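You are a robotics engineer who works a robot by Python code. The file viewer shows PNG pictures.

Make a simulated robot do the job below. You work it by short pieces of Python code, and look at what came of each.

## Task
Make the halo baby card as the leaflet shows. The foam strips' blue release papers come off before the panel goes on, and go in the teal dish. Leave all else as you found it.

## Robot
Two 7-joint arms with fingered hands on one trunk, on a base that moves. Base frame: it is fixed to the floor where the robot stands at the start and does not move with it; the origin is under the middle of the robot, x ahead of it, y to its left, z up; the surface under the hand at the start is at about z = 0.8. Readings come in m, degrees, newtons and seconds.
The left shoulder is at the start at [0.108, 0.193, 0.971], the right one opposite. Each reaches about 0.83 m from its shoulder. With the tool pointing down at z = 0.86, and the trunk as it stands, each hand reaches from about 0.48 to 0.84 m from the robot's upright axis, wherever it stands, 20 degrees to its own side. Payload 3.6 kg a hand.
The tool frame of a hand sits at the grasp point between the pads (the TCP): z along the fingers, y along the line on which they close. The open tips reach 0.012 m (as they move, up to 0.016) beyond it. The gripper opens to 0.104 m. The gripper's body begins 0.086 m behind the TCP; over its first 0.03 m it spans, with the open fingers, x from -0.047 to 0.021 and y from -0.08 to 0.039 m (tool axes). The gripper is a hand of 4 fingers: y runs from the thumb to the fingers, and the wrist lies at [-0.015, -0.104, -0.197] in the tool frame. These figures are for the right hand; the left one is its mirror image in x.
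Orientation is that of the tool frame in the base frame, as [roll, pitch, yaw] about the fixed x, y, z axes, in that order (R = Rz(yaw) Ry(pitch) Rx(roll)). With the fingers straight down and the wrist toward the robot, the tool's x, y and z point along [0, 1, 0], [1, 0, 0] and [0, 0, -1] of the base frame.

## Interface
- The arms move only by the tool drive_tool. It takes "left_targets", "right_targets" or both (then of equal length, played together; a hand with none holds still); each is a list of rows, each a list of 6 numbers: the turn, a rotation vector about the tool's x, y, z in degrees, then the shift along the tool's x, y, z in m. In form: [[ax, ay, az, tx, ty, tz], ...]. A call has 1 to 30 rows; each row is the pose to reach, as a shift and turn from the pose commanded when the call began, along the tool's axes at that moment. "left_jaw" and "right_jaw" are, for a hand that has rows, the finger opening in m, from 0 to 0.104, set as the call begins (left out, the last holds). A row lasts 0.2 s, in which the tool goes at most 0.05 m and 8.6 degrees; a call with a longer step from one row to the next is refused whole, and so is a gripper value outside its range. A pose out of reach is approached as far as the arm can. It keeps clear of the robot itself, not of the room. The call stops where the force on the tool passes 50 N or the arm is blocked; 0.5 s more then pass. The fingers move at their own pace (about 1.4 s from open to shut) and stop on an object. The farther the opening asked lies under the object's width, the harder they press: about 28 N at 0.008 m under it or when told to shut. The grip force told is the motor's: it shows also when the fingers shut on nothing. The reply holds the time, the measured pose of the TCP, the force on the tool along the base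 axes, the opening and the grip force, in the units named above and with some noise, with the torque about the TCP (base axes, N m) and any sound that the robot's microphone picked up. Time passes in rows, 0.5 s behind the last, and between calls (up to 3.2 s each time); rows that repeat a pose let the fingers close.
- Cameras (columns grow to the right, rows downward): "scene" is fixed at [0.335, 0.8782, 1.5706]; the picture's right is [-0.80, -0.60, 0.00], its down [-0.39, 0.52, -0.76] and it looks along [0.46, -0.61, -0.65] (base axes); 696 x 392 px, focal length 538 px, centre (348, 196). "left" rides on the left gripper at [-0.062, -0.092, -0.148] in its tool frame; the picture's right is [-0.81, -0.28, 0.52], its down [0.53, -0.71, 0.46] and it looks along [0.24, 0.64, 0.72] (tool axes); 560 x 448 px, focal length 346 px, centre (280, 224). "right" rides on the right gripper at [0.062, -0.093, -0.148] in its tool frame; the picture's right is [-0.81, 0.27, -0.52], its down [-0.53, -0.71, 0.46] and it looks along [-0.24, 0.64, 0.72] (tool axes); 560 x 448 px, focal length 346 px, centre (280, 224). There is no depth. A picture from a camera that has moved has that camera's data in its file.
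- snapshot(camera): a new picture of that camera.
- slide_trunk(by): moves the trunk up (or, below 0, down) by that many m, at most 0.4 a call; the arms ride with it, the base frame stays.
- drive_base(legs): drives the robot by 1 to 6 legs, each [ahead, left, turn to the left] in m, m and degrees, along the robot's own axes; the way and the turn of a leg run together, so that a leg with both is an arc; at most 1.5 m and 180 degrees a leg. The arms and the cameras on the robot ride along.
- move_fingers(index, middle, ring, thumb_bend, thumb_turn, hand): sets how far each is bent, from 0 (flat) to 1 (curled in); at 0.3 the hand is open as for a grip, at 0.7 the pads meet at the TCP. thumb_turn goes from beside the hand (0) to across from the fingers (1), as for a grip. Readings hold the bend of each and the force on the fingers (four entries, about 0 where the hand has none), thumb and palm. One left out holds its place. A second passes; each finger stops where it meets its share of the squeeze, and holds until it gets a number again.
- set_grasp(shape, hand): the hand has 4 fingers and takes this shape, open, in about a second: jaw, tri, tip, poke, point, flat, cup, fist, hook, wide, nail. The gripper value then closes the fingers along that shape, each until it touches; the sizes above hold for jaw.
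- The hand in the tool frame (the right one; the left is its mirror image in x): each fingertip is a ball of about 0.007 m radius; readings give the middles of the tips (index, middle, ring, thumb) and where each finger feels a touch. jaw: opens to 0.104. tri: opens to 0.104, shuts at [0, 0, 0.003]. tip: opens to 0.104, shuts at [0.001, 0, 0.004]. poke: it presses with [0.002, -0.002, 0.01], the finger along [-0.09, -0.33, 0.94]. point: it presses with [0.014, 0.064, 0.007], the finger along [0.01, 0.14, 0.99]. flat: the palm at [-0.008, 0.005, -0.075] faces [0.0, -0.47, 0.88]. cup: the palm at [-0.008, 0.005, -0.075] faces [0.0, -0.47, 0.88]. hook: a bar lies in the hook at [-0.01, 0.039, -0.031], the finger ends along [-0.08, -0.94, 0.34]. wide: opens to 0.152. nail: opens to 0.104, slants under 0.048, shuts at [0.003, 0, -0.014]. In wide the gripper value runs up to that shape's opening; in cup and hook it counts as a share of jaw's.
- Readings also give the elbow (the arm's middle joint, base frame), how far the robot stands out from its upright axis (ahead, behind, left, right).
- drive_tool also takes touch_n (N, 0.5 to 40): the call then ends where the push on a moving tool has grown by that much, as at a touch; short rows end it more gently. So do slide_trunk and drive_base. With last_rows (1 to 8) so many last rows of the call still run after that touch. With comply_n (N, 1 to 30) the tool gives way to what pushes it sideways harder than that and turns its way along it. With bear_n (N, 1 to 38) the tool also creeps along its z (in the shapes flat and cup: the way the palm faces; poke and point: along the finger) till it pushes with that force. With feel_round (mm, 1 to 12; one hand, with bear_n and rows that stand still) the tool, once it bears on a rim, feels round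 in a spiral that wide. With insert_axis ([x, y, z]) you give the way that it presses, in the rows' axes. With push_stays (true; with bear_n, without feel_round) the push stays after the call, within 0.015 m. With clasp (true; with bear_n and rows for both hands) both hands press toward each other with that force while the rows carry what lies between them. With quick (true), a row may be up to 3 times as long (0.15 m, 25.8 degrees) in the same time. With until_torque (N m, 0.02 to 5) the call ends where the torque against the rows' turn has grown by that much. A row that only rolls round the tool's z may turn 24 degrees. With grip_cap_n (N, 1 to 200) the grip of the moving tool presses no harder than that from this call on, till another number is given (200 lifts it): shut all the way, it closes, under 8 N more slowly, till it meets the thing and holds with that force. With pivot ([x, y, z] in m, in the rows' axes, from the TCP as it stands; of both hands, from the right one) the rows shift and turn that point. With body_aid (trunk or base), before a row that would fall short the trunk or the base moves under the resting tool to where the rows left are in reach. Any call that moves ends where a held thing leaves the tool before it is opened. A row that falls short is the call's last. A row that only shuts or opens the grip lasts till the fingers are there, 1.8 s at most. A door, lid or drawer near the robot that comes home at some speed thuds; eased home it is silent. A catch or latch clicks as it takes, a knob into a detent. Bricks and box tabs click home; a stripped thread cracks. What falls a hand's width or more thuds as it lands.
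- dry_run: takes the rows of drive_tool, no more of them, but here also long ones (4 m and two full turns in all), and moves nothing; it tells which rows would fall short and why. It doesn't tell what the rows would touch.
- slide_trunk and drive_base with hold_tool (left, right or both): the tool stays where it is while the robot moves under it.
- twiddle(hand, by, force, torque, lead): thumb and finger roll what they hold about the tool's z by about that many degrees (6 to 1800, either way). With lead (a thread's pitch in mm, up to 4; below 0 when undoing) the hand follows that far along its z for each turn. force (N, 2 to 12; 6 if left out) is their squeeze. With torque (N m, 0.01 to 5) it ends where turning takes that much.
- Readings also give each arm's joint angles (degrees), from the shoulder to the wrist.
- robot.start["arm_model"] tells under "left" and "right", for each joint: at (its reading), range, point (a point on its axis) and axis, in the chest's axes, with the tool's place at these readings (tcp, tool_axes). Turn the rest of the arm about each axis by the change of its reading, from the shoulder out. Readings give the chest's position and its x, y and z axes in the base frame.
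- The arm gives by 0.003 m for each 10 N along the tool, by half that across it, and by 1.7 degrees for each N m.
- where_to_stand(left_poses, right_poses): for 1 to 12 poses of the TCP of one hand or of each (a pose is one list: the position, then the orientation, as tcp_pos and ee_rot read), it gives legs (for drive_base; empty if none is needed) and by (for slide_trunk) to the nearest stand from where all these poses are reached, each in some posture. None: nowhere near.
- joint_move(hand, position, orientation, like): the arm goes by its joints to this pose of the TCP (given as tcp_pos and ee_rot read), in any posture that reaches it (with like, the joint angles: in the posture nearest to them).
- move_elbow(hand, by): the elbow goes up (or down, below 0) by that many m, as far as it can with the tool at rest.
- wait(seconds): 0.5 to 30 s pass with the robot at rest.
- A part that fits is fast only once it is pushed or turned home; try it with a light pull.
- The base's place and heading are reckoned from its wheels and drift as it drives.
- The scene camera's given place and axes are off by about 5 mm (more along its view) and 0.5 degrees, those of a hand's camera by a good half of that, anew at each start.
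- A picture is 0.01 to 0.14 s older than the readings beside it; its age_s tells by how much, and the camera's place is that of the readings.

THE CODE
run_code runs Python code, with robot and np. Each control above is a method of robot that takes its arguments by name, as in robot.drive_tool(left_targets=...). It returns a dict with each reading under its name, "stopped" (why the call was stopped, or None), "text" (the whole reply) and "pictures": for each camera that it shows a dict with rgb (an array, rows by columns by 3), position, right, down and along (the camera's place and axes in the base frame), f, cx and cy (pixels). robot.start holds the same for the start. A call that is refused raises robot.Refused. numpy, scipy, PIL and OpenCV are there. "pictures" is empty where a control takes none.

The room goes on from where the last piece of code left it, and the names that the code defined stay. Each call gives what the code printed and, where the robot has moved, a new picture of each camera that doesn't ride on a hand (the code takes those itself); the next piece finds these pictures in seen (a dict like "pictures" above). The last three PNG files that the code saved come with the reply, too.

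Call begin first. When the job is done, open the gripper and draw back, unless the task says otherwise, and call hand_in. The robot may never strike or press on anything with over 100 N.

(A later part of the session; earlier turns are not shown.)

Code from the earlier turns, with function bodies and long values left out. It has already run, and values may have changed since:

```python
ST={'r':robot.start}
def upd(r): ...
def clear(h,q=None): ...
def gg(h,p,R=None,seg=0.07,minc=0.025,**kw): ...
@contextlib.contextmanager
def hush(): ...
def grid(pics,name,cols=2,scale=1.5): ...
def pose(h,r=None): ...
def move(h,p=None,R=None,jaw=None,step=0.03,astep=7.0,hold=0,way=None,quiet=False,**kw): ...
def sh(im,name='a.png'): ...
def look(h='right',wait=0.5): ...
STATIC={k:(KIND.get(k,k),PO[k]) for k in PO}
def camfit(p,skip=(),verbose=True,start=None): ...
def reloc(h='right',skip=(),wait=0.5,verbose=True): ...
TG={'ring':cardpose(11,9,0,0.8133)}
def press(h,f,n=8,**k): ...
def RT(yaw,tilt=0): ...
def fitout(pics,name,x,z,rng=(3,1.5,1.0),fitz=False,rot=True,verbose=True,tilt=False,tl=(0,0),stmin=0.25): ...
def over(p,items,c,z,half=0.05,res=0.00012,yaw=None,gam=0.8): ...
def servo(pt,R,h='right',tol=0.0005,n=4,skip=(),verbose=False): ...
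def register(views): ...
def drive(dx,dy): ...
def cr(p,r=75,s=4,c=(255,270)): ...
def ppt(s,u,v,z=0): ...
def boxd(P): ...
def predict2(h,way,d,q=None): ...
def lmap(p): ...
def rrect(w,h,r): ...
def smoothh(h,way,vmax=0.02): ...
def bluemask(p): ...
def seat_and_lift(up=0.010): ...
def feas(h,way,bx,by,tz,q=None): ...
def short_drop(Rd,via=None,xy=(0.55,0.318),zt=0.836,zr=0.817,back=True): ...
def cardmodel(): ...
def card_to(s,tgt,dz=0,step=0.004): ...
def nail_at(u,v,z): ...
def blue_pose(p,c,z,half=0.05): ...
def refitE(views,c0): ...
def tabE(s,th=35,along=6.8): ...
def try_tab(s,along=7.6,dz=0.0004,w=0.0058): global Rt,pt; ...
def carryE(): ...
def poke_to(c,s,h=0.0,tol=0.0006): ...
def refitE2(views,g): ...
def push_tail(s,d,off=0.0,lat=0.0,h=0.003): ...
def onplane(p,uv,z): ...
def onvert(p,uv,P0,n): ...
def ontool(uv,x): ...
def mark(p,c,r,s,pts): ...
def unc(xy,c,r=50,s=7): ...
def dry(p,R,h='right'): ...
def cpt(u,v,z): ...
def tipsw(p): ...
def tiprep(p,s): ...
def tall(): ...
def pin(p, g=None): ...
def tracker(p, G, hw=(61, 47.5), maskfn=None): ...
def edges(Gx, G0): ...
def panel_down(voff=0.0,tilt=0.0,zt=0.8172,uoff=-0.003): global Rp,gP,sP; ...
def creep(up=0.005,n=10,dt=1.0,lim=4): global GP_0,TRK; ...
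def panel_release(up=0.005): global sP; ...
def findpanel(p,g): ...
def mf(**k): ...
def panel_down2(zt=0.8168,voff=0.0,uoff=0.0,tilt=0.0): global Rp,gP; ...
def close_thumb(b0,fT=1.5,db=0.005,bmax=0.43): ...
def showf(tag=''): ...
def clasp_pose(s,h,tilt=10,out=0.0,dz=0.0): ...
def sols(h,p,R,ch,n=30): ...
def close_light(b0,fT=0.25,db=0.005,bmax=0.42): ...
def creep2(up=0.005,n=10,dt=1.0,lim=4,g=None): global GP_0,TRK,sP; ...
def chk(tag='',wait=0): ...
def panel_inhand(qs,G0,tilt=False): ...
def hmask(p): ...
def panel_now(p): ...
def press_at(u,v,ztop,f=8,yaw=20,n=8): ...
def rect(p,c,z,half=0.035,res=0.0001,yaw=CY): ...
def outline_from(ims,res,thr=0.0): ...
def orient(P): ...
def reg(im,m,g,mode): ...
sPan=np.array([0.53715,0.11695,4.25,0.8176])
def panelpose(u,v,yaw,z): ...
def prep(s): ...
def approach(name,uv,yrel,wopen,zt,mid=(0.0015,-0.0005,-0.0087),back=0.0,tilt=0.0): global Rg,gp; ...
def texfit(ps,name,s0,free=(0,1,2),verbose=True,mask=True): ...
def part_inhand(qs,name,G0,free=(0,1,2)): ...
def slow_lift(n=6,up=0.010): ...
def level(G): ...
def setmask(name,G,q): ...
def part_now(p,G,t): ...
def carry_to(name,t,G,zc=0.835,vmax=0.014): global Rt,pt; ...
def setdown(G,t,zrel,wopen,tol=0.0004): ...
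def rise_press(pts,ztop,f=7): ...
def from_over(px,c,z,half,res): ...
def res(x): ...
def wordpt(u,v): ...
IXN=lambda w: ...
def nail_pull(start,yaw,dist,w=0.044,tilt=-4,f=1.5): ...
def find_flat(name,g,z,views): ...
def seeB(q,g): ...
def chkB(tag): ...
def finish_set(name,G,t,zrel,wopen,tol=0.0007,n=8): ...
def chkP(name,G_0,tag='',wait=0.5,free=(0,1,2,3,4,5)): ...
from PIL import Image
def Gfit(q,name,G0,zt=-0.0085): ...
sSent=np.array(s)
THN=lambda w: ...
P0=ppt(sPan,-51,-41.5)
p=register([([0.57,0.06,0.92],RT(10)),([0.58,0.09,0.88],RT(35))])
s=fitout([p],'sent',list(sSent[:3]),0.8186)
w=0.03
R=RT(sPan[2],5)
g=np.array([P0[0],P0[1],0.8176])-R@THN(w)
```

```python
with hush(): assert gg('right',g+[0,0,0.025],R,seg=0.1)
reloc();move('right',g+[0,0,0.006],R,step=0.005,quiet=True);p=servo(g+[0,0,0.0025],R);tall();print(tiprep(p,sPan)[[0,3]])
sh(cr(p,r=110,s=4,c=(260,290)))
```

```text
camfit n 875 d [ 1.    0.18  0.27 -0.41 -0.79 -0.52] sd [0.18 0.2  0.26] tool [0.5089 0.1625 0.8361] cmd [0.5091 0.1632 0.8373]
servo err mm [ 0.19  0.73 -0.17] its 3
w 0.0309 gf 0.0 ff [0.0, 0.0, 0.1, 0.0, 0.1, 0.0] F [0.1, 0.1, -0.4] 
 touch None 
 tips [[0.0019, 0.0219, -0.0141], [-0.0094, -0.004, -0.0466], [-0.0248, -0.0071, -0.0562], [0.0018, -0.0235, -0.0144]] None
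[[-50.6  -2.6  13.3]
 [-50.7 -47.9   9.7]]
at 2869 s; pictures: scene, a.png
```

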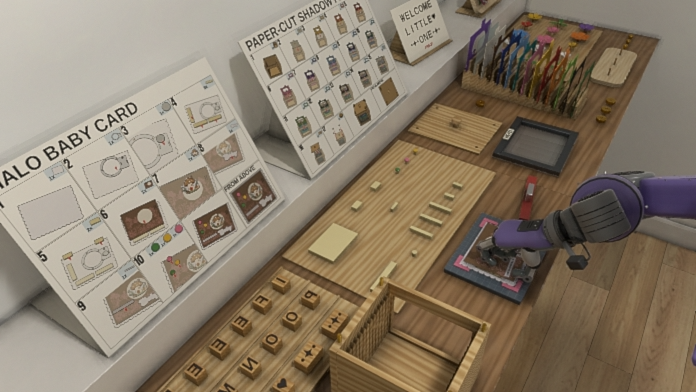

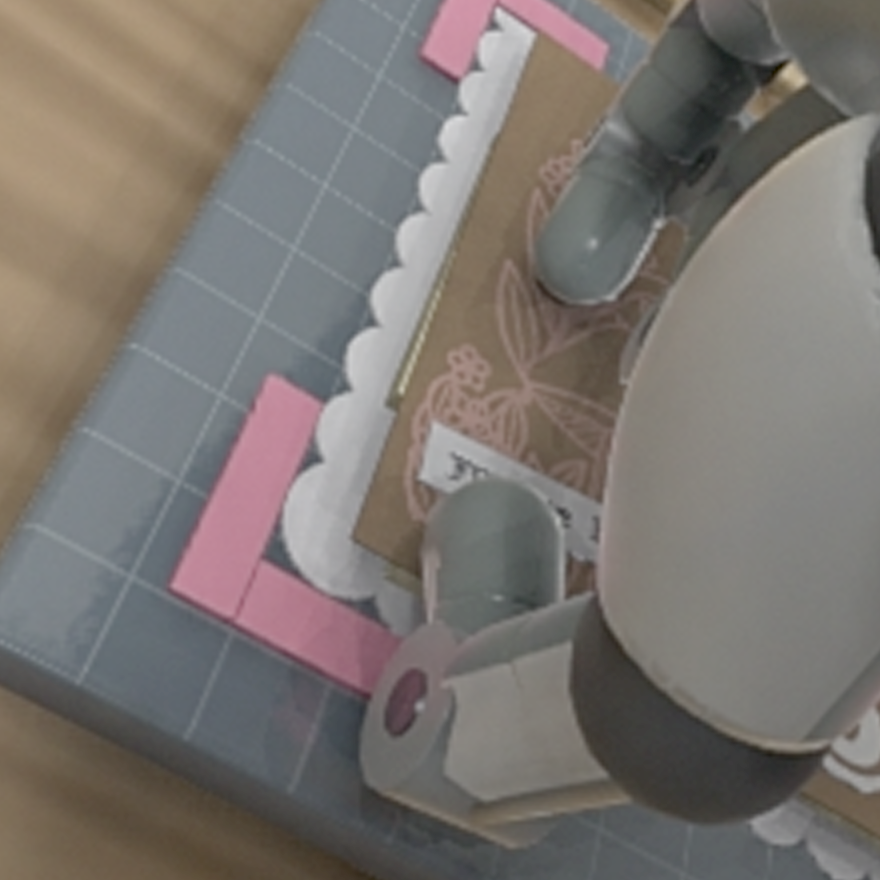

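```python
def sview(q):
    c=ppt(sPan,-45,-33);return over(q,[('sent',TG['sent'])],c,0.8186,half=0.025,res=0.0001,yaw=sPan[2])
with hush(): press('right',1.0,8)
tall();q=camfit(look());print(tiprep(q,sPan)[[0,3]].tolist());ims=[sview(q)]
dv=RT(sPan[2])[:,1]
pc,Rc=pose('right')
r=move('right',pc+dv*0.003,Rc,step=0.0006,quiet=True,bear_n=1.0);tall();q=camfit(look());print(tiprep(q,sPan)[[0,3]].tolist());ims.append(sview(q))
grid(ims,'a.png',cols=2,scale=1)
```

```text
w 0.031 gf 0.0 ff [0.1, 0.1, 0.1, 0.0, 1.5, 0.1] F [-0.9, 0.2, 1.5] 
 touch [None, None, None, [-0.0019, -0.0246, -0.0081]] 
 tips [[0.0019, 0.0219, -0.0141], [-0.0094, -0.004, -0.0466], [-0.0248, -0.0071, -0.0562], [0.0018, -0.0235, -0.0144]] None
camfit n 809 d [ 1.78 -0.76 -0.18  0.9  -0.94  0.51] sd [0.18 0.18 0.23] tool [0.5103 0.1638 0.8123] cmd [0.5094 0.1648 0.8121]
[[-50.5, -2.7, 10.6], [-50.6, -48.0, 7.0]]
w 0.0306 gf 0.1 ff [0.0, 0.0, 0.0, 0.1, 1.6, 0.1] F [0.1, -0.5, 1.4] 
 touch [None, None, None, [-0.0011, -0.0248, -0.0073]] 
 tips [[0.0019, 0.0219, -0.0141], [-0.0094, -0.004, -0.0466], [-0.0248, -0.0071, -0.0562], [0.0018, -0.0235, -0.0144]] None
camfit n 812 d [ 1.26 -0.21  0.52  0.37 -1.12  0.27] sd [0.18 0.18 0.23] tool [0.5132 0.1639 0.8128] cmd [0.5122 0.1635 0.8108]
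[[-50.5, 0.3, 11.1], [-49.6, -44.7, 8.2]]
at 2873 s; pictures: scene, a.png
```

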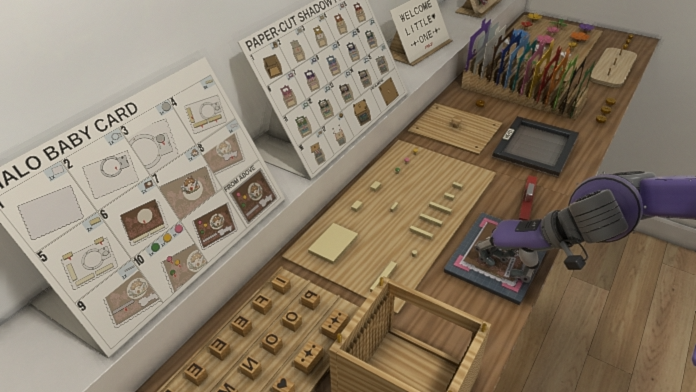

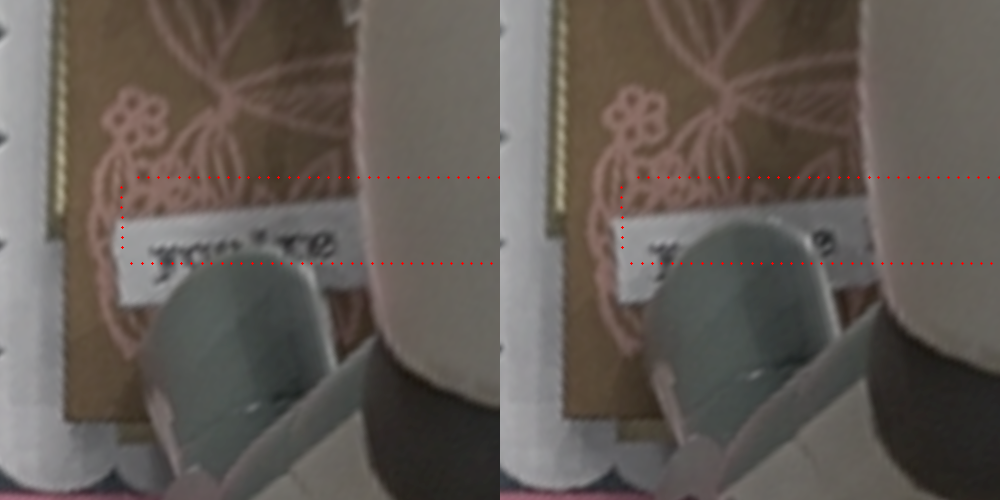

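```python
ims=[]
for k in range(2):
    pc,Rc=pose('right')
    r=move('right',pc+dv*0.0015,Rc,step=0.0005,quiet=True,bear_n=1.0);tall();q=camfit(look());print(tiprep(q,sPan)[[0,3]].tolist(),ST['r']['right_mean force']);ims.append(sview(q))
    if ST['r']['right_mean force'][0]<-1.5: break
grid(ims,'a.png',cols=2,scale=1)
```

```text
w 0.0308 gf 0.0 ff [0.0, 0.0, 0.1, 0.0, 0.6, 0.0] F [-0.7, 0.7, 0.3] 
 touch [None, None, None, [-0.0022, -0.0239, -0.0071]] 
 tips [[0.0019, 0.0219, -0.0141], [-0.0094, -0.004, -0.0466], [-0.0248, -0.0071, -0.0562], [0.0016, -0.0229, -0.0149]] None
camfit n 812 d [ 0.77 -0.35  0.55 -0.38 -1.13  0.46] sd [0.18 0.18 0.23] tool [0.5145 0.1638 0.8129] cmd [0.514  0.1652 0.8122]
[[-50.3, 1.5, 11.3], [-50.1, -43.2, 8.2]] [0.01, -0.03, 0.57]
w 0.0302 gf 0.1 ff [0.0, 0.0, 0.0, 0.0, 1.7, 0.1] F [-0.6, -0.4, 1.8] 
 touch [None, None, None, [-0.002, -0.0228, -0.0073]] 
 tips [[0.0019, 0.0219, -0.0141], [-0.0094, -0.004, -0.0466], [-0.0248, -0.0071, -0.0562], [0.0016, -0.0229, -0.0149]] None
camfit n 818 d [ 1.49 -0.28  0.49 -0.05 -0.49  0.13] sd [0.18 0.18 0.23] tool [0.5165 0.1638 0.8125] cmd [0.5158 0.1636 0.8128]
[[-50.2, 3.5, 10.8], [-50.0, -41.2, 7.8]] [-0.64, -0.55, 2.2]
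at 2876 s; pictures: scene, a.png
```

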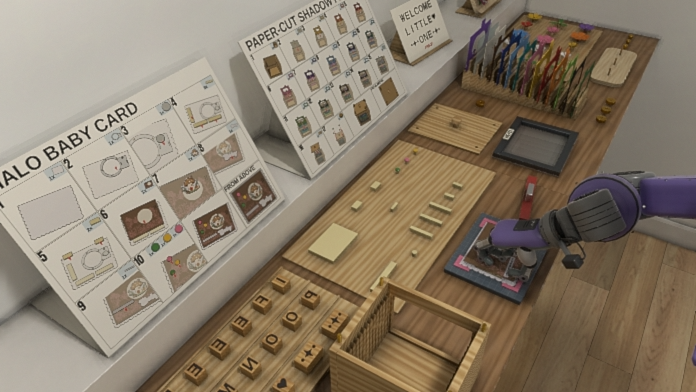

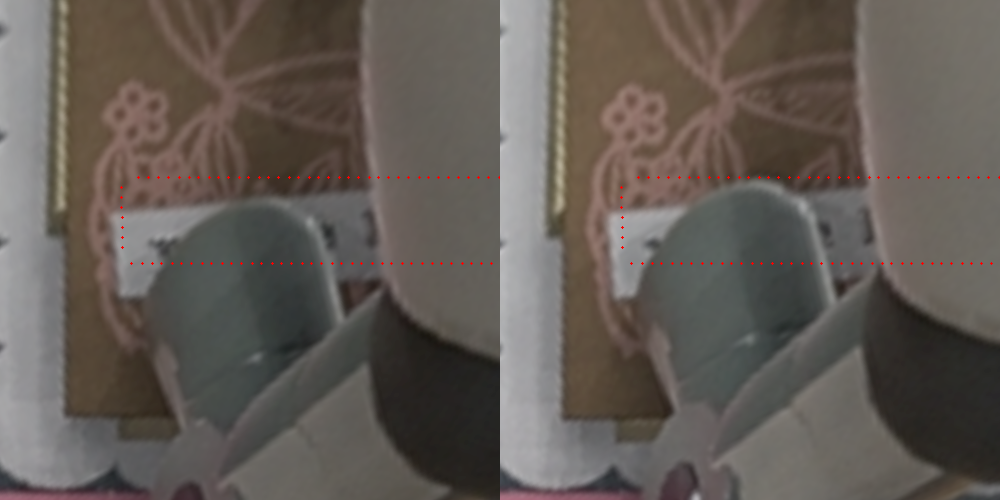

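```python
ims=[]
for k in range(2):
    pc,Rc=pose('right')
    r=move('right',pc+dv*0.001,Rc,step=0.0005,quiet=True,bear_n=1.0);tall();q=camfit(look());print(tiprep(q,sPan)[[0,3]].tolist(),ST['r']['right_mean force']);ims.append(sview(q))
    if ST['r']['right_mean force'][0]<-1.5: break
grid(ims,'a.png',cols=2,scale=1)
```

```text
w 0.031 gf 0.0 ff [0.0, 0.0, 0.0, 0.0, 0.7, 0.0] F [-0.6, -0.3, 0.5] 
 touch [None, None, None, [-0.0011, -0.0215, -0.0072]] 
 tips [[0.0019, 0.0219, -0.0141], [-0.0094, -0.004, -0.0466], [-0.0248, -0.0071, -0.0562], [0.0016, -0.0229, -0.0149]] None
camfit n 837 d [ 0.79 -0.1   0.19 -0.68 -1.83  0.17] sd [0.18 0.18 0.23] tool [0.5171 0.1643 0.8132] cmd [0.5171 0.1646 0.8128]
[[-50.6, 4.1, 11.5], [-50.5, -40.6, 8.5]] [-0.01, -0.12, 0.77]
w 0.0303 gf 0.1 ff [0.0, 0.0, 0.0, 0.1, 1.9, 0.0] F [-0.5, -0.7, 1.5] 
 touch [None, None, None, [-0.0021, -0.0218, -0.0071]] 
 tips [[0.0019, 0.0219, -0.0141], [-0.0094, -0.004, -0.0466], [-0.0248, -0.0071, -0.0562], [0.0016, -0.0229, -0.0149]] None
camfit n 816 d [ 0.98 -0.21  0.4  -0.03 -1.75  0.51] sd [0.18 0.18 0.23] tool [0.5181 0.1642 0.8133] cmd [0.5177 0.1648 0.8125]
[[-50.4, 5.2, 11.6], [-50.3, -39.5, 8.6]] [-0.76, -0.36, 1.86]
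at 2878 s; pictures: scene, a.png
```

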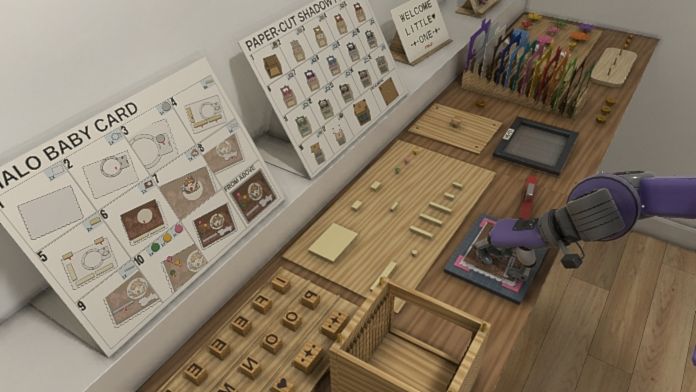

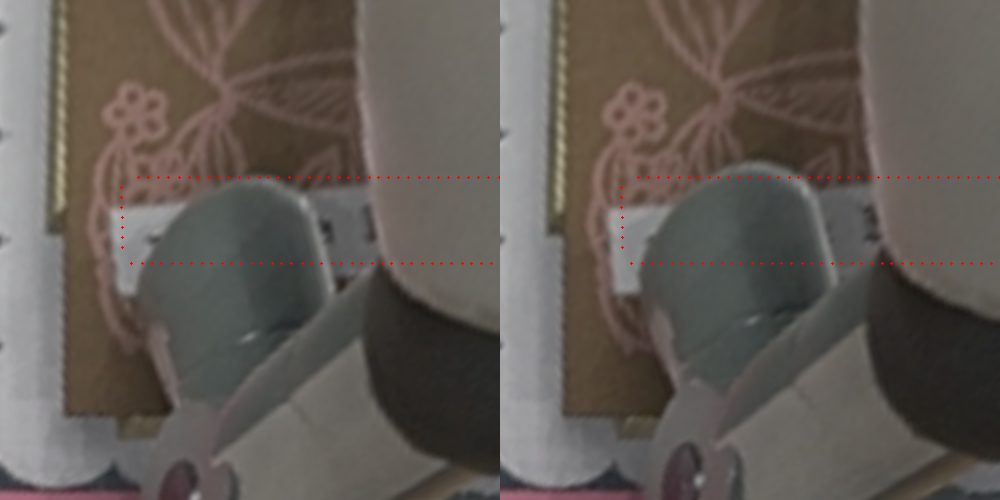

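```python
pc,Rc=pose('right');move('right',pc+[0,0,0.003],Rc,step=0.001,quiet=True);move('right',pc+[0,0,0.012],Rc,step=0.005,quiet=True)
with hush(): assert gg('right',[0.525,0.105,0.845],RT(15),seg=0.1)
p=reloc();s=fitout([p],'sent',list(sSent[:3]),0.8186);print(prep(s))
s2=fitout([p],'panel',list(sPan[:3]),0.8176);print(prep(s2))
I=over(p,[('sent',TG['sent'])],ppt(sPan,-30,-25),0.8186,half=0.045,res=0.0001,yaw=sPan[2]);sh(I)
```

```text
camfit n 1141 d [ 1.2  -1.36  2.22  1.46 -0.33 -0.99] sd [0.17 0.22 0.18] tool [0.5266 0.1046 0.8434] cmd [0.5253 0.1056 0.8447]
fit sent [0.5044 0.1464 9.6705 0.8186] n 118 med 0.15
u -31.8 v -30.5 yaw 5.4
fit panel [0.537  0.1169 4.1632 0.8176] n 353 med 0.32
u 0.1 v -0.1 yaw -0.1
at 2881 s; pictures: scene, a.png
```

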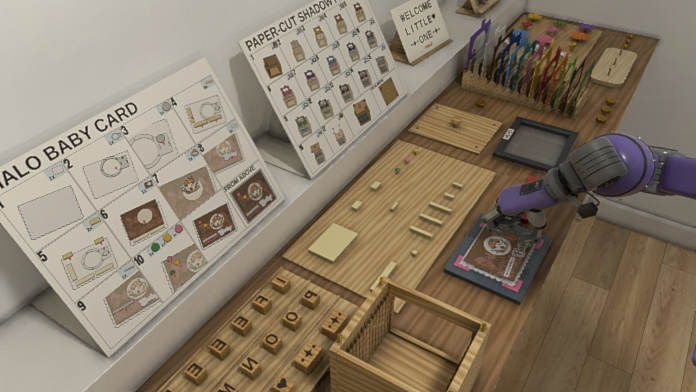

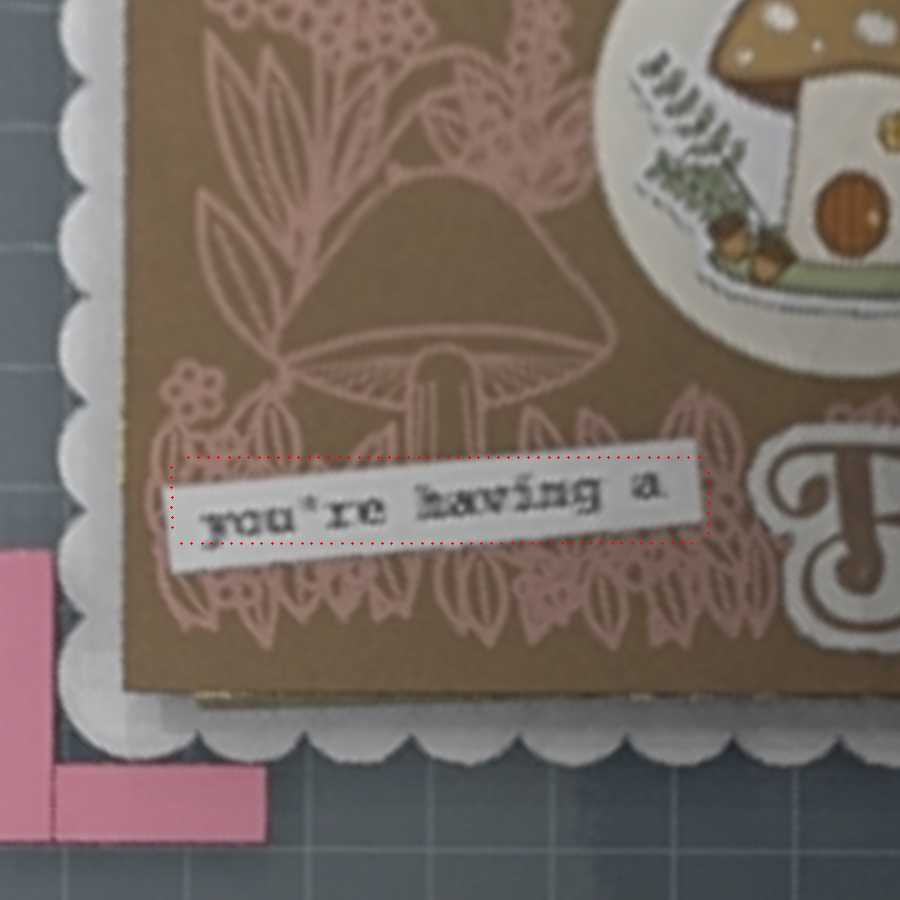

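```python
sSent=np.array(s);STATIC['sent']=('sent',sSent)
w=0.03;R=RT(sPan[2],1.0);P0=ppt(sPan,-52,-39.8);g=np.array([P0[0],P0[1],0.8176])-R@THN(w)
with hush(): assert gg('right',g+[0,0,0.02],R,seg=0.1)
reloc();move('right',g+[0,0,0.006],R,step=0.005,quiet=True);p=servo(g+[0,0,0.0022],R);print(tiprep(p,sPan)[[0,3]].tolist())
with hush(): press('right',1.5,8)
tall();q=camfit(look());print(tiprep(q,sPan)[[0,3]].tolist());ims=[sview(q)]
for k in range(3):
    pc,Rc=pose('right')
    r=move('right',pc+dv*0.0015,Rc,step=0.0005,quiet=True,bear_n=1.5);tall();q=camfit(look());print(tiprep(q,sPan)[[0,3]].tolist(),ST['r']['right_mean force']);ims.append(sview(q))
    if ST['r']['right_mean force'][0]<-1.5: break
grid(ims,'a.png',cols=2,scale=1)
```

```text
camfit n 893 d [ 1.72 -0.82 -0.27  0.29 -1.94  0.26] sd [0.2  0.2  0.25] tool [0.5105 0.1639 0.8322] cmd [0.5107 0.1647 0.8316]
servo err mm [ 0.26 -0.13 -0.29] its 3
[[-50.9, -0.3, 10.3], [-50.4, -45.1, 10.2]]
w 0.0294 gf 0.0 ff [1.7, 0.0, 0.0, 0.0, 1.7, 0.0] F [-0.1, 1.2, 3.2] 
 touch [[0.0069, 0.0178, -0.0064], None, None, [-0.0008, -0.0243, -0.0075]] 
 tips [[0.0019, 0.0219, -0.0141], [-0.0094, -0.004, -0.0466], [-0.0248, -0.0071, -0.0562], [0.0016, -0.0229, -0.0149]] None
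camfit n 822 d [ 2.1  -1.13 -0.69 -0.17 -1.2   1.07] sd [0.18 0.19 0.22] tool [0.512  0.164  0.8112] cmd [0.5108 0.1652 0.8101]
[[-50.8, 0.1, 8.1], [-50.3, -44.7, 8.1]]
w 0.0297 gf 0.0 ff [0.5, 0.0, 0.0, 0.1, 0.2, 0.0] F [-1.2, -0.1, 0.9] 
 touch [[0.0061, 0.0181, -0.0055], None, None, None] 
 tips [[0.0019, 0.0219, -0.0141], [-0.0094, -0.004, -0.0466], [-0.0248, -0.0071, -0.0562], [0.0016, -0.0229, -0.0149]] None
camfit n 823 d [ 1.44 -0.43  0.15 -0.41 -0.51  0.23] sd [0.18 0.19 0.23] tool [0.5127 0.1643 0.8115] cmd [0.5117 0.1661 0.811 ]
[[-51.0, 0.7, 8.4], [-50.6, -44.1, 8.3]] [-0.56, 0.15, 0.83]
w 0.03 gf 0.1 ff [0.6, 0.1, 0.1, 0.0, 0.7, 0.0] F [-0.2, -0.9, 1.5] 
 touch [[0.0061, 0.0188, -0.0057], None, None, [-0.0004, -0.0216, -0.0073]] 
 tips [[0.0019, 0.0219, -0.0141], [-0.0094, -0.004, -0.0466], [-0.0248, -0.0071, -0.0562], [0.0016, -0.0229, -0.0149]] None
camfit n 795 d [ 0.79 -0.22  0.68  0.25 -0.92  0.29] sd [0.2  0.19 0.24] tool [0.5144 0.1648 0.8118] cmd [0.5142 0.1653 0.8106]
[[-51.3, 2.5, 8.7], [-50.9, -42.3, 8.6]] [-0.11, 0.0, 0.65]
w 0.0308 gf 0.1 ff [0.9, 0.0, 0.0, 0.0, 2.1, 0.0] F [-1.6, 0.7, 2.4] 
 touch [[0.0064, 0.0179, -0.0068], None, None, [-0.0008, -0.0217, -0.0072]] 
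 tips [[0.0019, 0.0219, -0.0141], [-0.0094, -0.004, -0.0466], [-0.0248, -0.0071, -0.0562], [0.0016, -0.0229, -0.0149]] None
camfit n 741 d [ 0.84 -0.45  0.05  0.66 -2.19 -0.67] sd [0.19 0.18 0.23] tool [0.5159 0.1642 0.8112] cmd [0.5162 0.1651 0.8104]
[[-50.7, 3.9, 8.1], [-50.1, -40.9, 8.0]] [-1.16, 0.23, 2.94]
at 2895 s; pictures: scene, a.png
```

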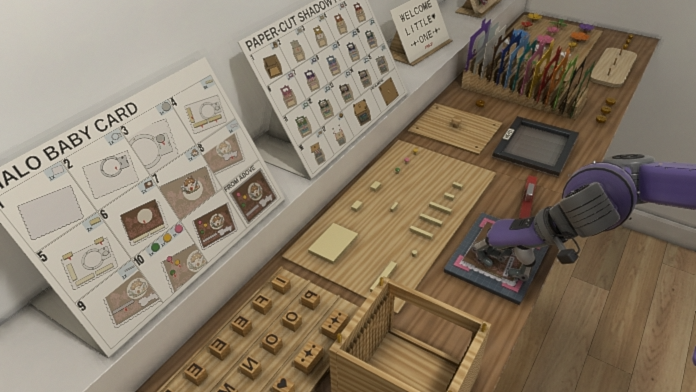

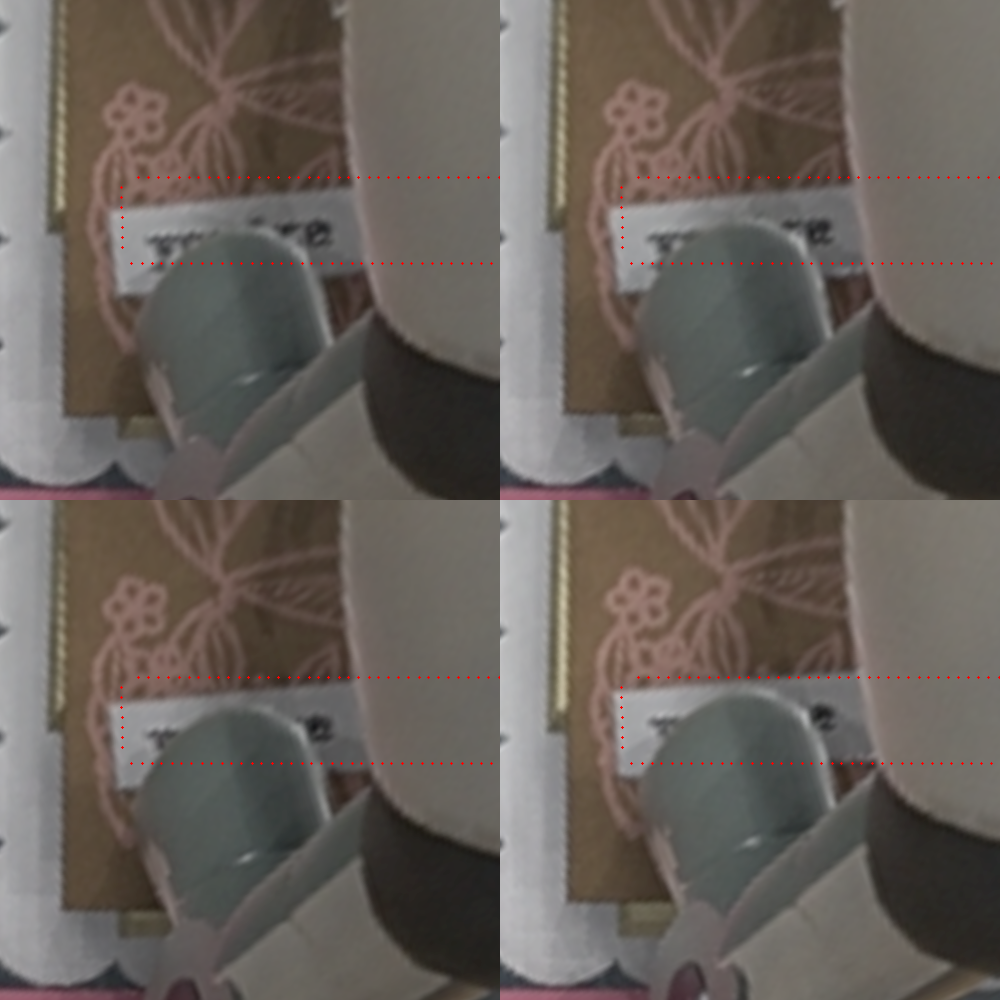

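```python
ims=[]
for k in range(2):
    pc,Rc=pose('right')
    r=move('right',pc+dv*0.001,Rc,step=0.0005,quiet=True,bear_n=1.5);upd(robot.wait(seconds=1.0));mf=ST['r']['right_mean force'];tall();q=camfit(look());print(tiprep(q,sPan)[[0,3]].tolist(),mf);ims.append(sview(q))
    if mf[0]<-2.2: break
grid(ims,'a.png',cols=2,scale=1)
```

```text
w 0.0304 gf 0.1 ff [0.9, 0.0, 0.0, 0.1, 0.6, 0.0] F [-0.1, 0.0, 0.8] 
 touch [[0.0058, 0.019, -0.0064], None, None, [-0.0003, -0.0199, -0.0071]] 
 tips [[0.0021, 0.023, -0.0136], [-0.0094, -0.004, -0.0466], [-0.0248, -0.0071, -0.0562], [0.0016, -0.0229, -0.0149]] None
camfit n 734 d [ 1.56 -1.11 -0.28 -0.01 -1.67  0.75] sd [0.19 0.19 0.23] tool [0.5168 0.1646 0.8112] cmd [0.516  0.1656 0.8103]
[[-50.9, 5.6, 8.1], [-50.5, -40.0, 8.1]] [-0.58, -0.36, 1.28]
w 0.0305 gf 0.1 ff [0.8, 0.1, 0.0, 0.0, 0.4, 0.1] F [-0.7, -0.7, 1.3] 
 touch [[0.0063, 0.0174, -0.0073], None, None, [0.0008, -0.0192, -0.0075]] 
 tips [[0.0018, 0.0227, -0.014], [-0.0094, -0.004, -0.0466], [-0.0248, -0.0071, -0.0562], [0.0016, -0.0229, -0.0149]] None
camfit n 732 d [ 1.58 -0.84 -0.18 -0.14 -0.18  0.45] sd [0.18 0.18 0.23] tool [0.5182 0.1645 0.8114] cmd [0.5171 0.1662 0.8108]
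[[-50.7, 7.1, 8.2], [-50.3, -38.6, 8.2]] [-0.58, 0.32, 2.1]
at 2899 s; pictures: scene, a.png
```

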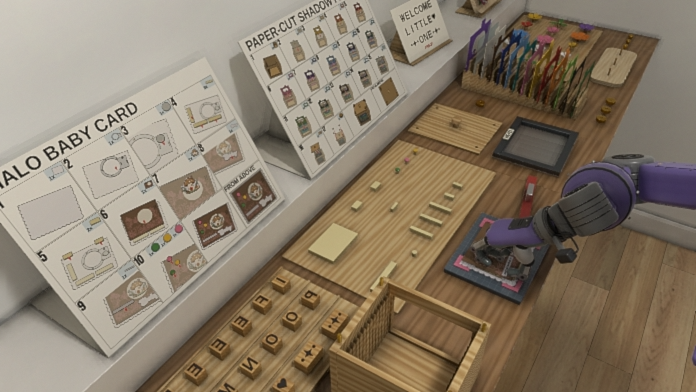

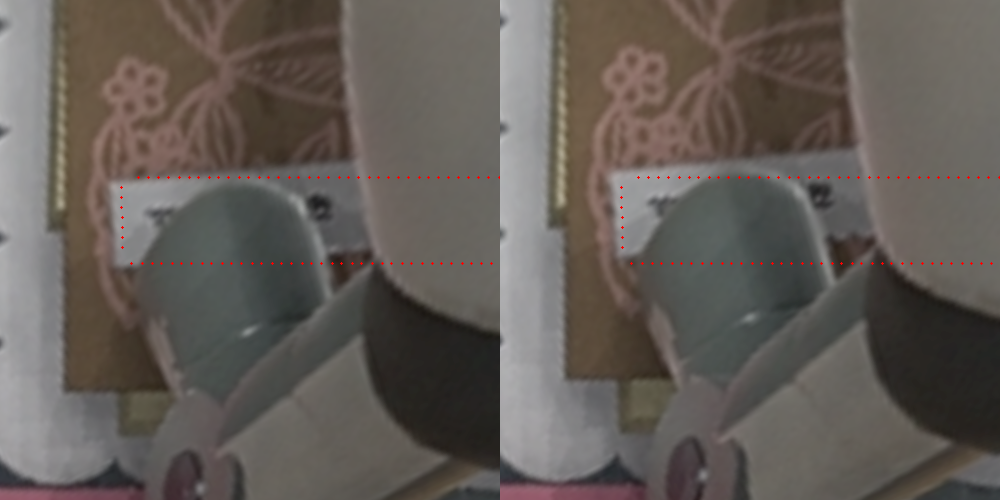

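```python
pc,Rc=pose('right');move('right',pc-dv*0.002+[0,0,0.0012],Rc,step=0.0006,quiet=True);tall();ims=[sview(camfit(look(),skip=('panel','house','baby','sent')))]
move('right',pc-dv*0.003+[0,0,0.012],Rc,step=0.003,quiet=True)
with hush(): assert gg('right',[0.545,0.075,0.865],RT(25),seg=0.1)
p=reloc(skip=('panel','house','baby','sent'))
s2=fitout([p],'panel',list(sPan[:3]),0.8176,rng=(5,3,1.5,1));print(prep(s2))
s3=fitout([p],'card',list(STATIC['card'][1][:3]),STATIC['card'][1][3]);print(s3,STATIC['card'])
I=over(p,[('panel',sPan),('sent',TG['sent']),('house',STATIC['house'][1]),('baby',STATIC['baby'][1])],sPan,0.8176,half=0.08,res=0.00016,yaw=sPan[2]);sh(I)
```

```text
w 0.0308 gf 0.0 ff [0.1, 0.0, 0.1, 0.0, 0.0, 0.0] F [-0.6, -0.5, -0.3] 
 touch None 
 tips [[0.002, 0.0235, -0.0137], [-0.0094, -0.004, -0.0466], [-0.0248, -0.0071, -0.0562], [0.0028, -0.0232, -0.0158]] None
camfit n 471 d [ 1.02 -0.44  0.73 -0.28 -1.11 -0.09] sd [0.18 0.19 0.25] tool [0.517  0.1647 0.8126] cmd [0.5151 0.166  0.812 ]
camfit n 670 d [-0.38 -2.73  1.25  0.28 -0.9   1.35] sd [0.2  0.24 0.21] tool [0.5469 0.074  0.8663] cmd [0.5452 0.0752 0.8654]
fit panel [0.5407 0.1171 8.1081 0.8176] n 330 med 0.18
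u 0.1 v 3.5 yaw 3.9
fit card [0.537  0.1172 3.7367 0.8122] n 329 med 0.27
[0.537  0.1172 3.7367 0.8122] ('card', array([0.5368, 0.1172, 4.02  , 0.8122]))
at 2904 s; pictures: scene, a.png
```

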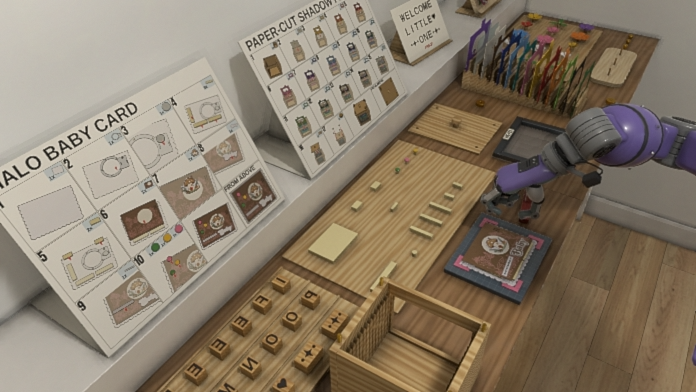

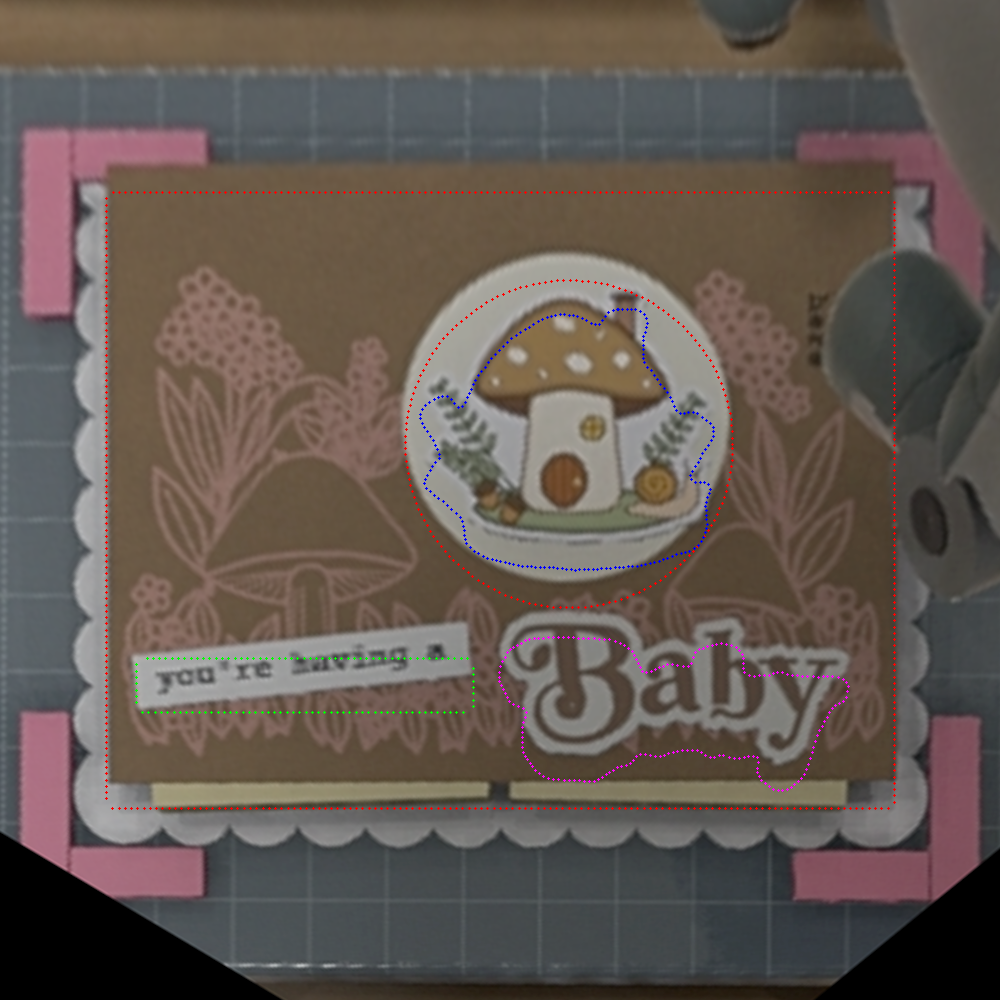

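```python
SK=('panel','house','baby','sent')
def panfit(p,g=None):
    g=sPanN if g is None else g
    with hush(): s=fitout([p],'panel',list(g[:3]),0.8176,rng=(2,1.5,1))
    return np.array(s)
sPanN=panfit(p,panelpose(0,4.3,0,0.8176));print(prep(sPanN))
I=over(p,[('panel',sPanN)],sPan,0.8176,half=0.08,res=0.00016,yaw=sPan[2]);sh(I)
pc,Rc=pose('right')
with hush(): assert gg('right',[0.60,0.12,0.87],RT(10),seg=0.1)
upd(robot.set_grasp(shape='poke',hand='right'));tall()
p=reloc(skip=SK);sh(cr(p,r=150,s=3,c=(260,260)),'b.png')
```

```text
u -0.0 v 4.2 yaw 0.3
w 0.0 gf 0.1 ff [0.0, 0.1, 0.0, 0.0, 0.1, 0.1] F [0.2, -0.6, 0.3] 
 touch None 
 tips [[0.0016, 0.006, 0.005], [-0.0089, -0.0027, -0.0427], [-0.0245, -0.0066, -0.0503], [0.0101, 0.0001, -0.0378]] None
camfit n 422 d [-0.95 -0.82  1.81  0.7  -0.97  0.22] sd [0.28 0.26 0.28] tool [0.6    0.1221 0.8689] cmd [0.5994 0.1208 0.8697]
at 2907 s; pictures: scene, a.png, b.png
```

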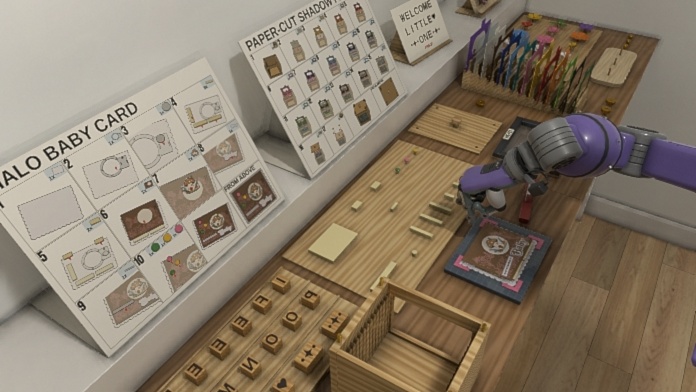

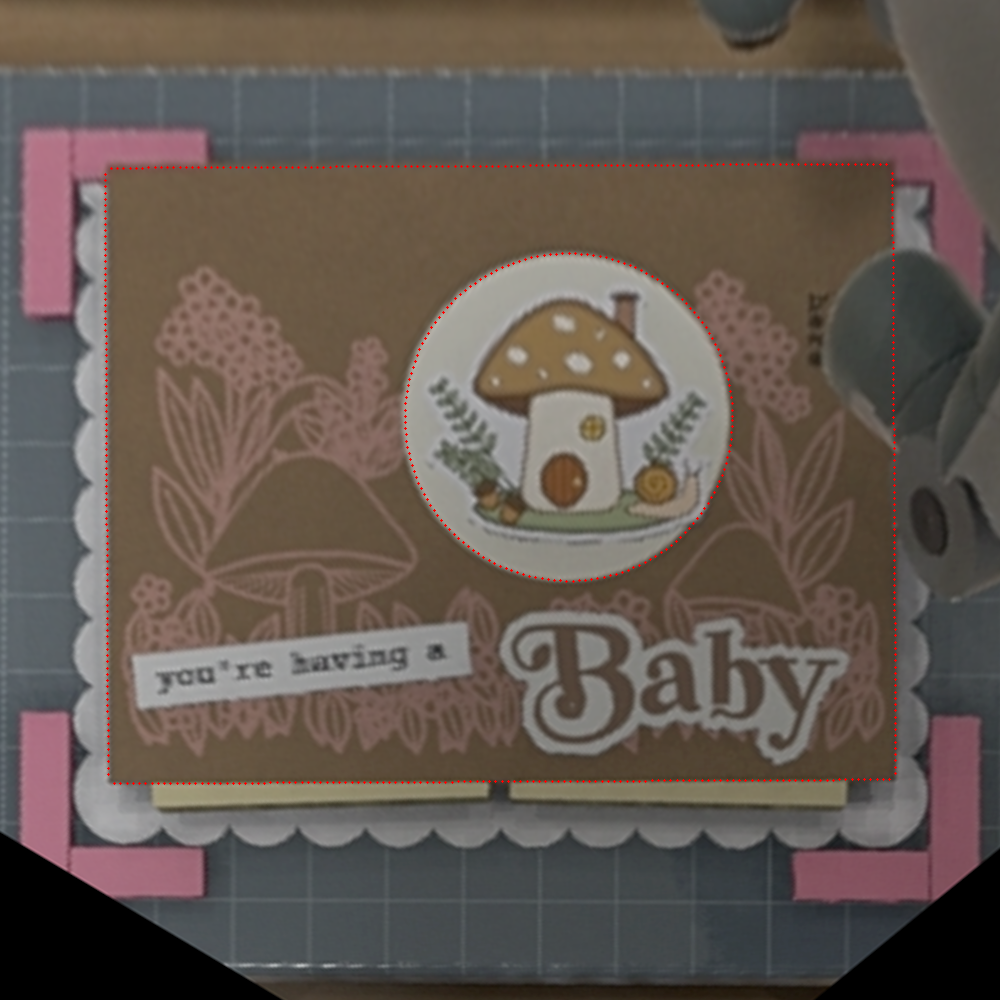

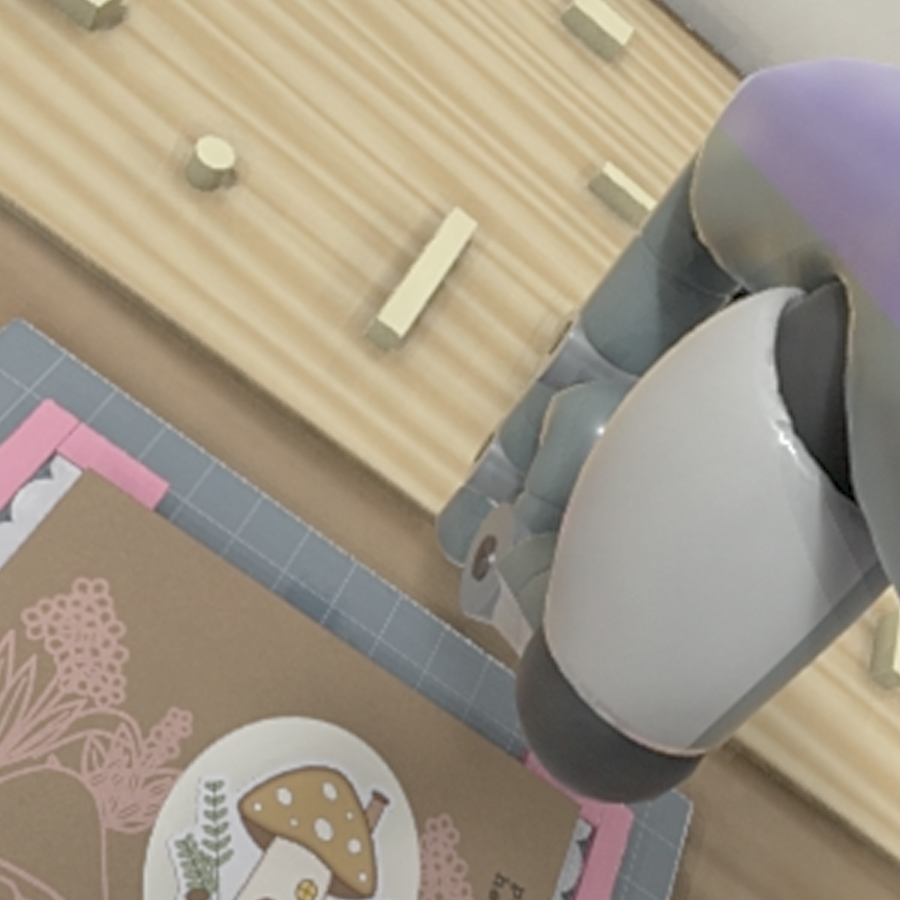

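```python
PKC=np.array([0.0016,0.006,0.005]);R=RT(sPan[2])
P0=ppt(sPan,20,63.5);g=np.array([P0[0],P0[1],0.8203])-R@PKC
with hush(): assert gg('right',g+[0,0,0.015],R,seg=0.1)
reloc(skip=SK);r=move('right',g+[0,0,0.004],R,step=0.004,quiet=True,touch_n=3);p=servo(g,R,skip=SK);tall();print(tiprep(p,sPan)[0])
def pview(q,s=None): return over(q,[('panel',sPan if s is None else s)],sPan,0.8176,half=0.08,res=0.00032,yaw=sPan[2])
ims=[pview(p)]
for k in range(5):
    pc,Rc=pose('right');r=move('right',pc-dv*0.001,R,step=0.0005,quiet=True)
    q=camfit(look(wait=0.5),skip=SK,verbose=False);sPanN=panfit(q);print(tiprep(q,sPan)[0],ST['r']['right_finger forces'],ST['r']['right_mean force'],ST['r'].get('right_touch'),prep(sPanN));ims.append(pview(q))
    if max(ST['r']['right_finger forces'])>1.5: break
grid(ims,'a.png',cols=3,scale=1)
```

```text
camfit n 314 d [-0.09 -0.42 -0.15  0.21 -0.78  0.49] sd [0.26 0.25 0.23] tool [0.5952 0.0991 0.8394] cmd [0.5957 0.0996 0.8401]
servo err mm [-0.19 -0.29  1.1 ] its 3
w 0.0 gf 0.1 ff [0.1, 0.1, 0.1, 0.0, 0.1, 0.1] F [-0.6, 0.0, -0.2] 
 touch None 
 tips [[0.0018, -0.001, 0.0031], [-0.0091, -0.0043, -0.0466], [-0.0243, -0.0073, -0.0553], [0.0057, -0.0029, -0.0411]] None
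[20.1 56.3  5.7]
[19.8 56.6  4.6] [0.1, 0.1, 0.1, 0.0, 0.1, 0.0] [0.09, 0.13, 0.33] None u -1.5 v 1.6 yaw -1.6
[19.5 55.3  4.6] [0.1, 0.1, 0.1, 0.0, 0.0, 0.0] [0.37, -0.1, 0.2] None u -1.4 v 1.3 yaw -1.7
[19.4 53.4  4.7] [0.1, 0.0, 0.1, 0.1, 0.0, 0.0] [-0.15, -0.09, -0.11] None u -2.0 v -0.1 yaw -3.0
[19.5 53.   5. ] [0.0, 0.1, 0.1, 0.1, 0.0, 0.0] [0.21, 0.03, -0.44] None u -2.1 v -0.3 yaw -3.2
[19.7 51.6  4.9] [0.0, 0.0, 0.1, 0.1, 0.1, 0.0] [-0.36, 0.2, -0.49] None u -2.2 v -1.5 yaw -3.3
at 2920 s; pictures: scene, a.png
```

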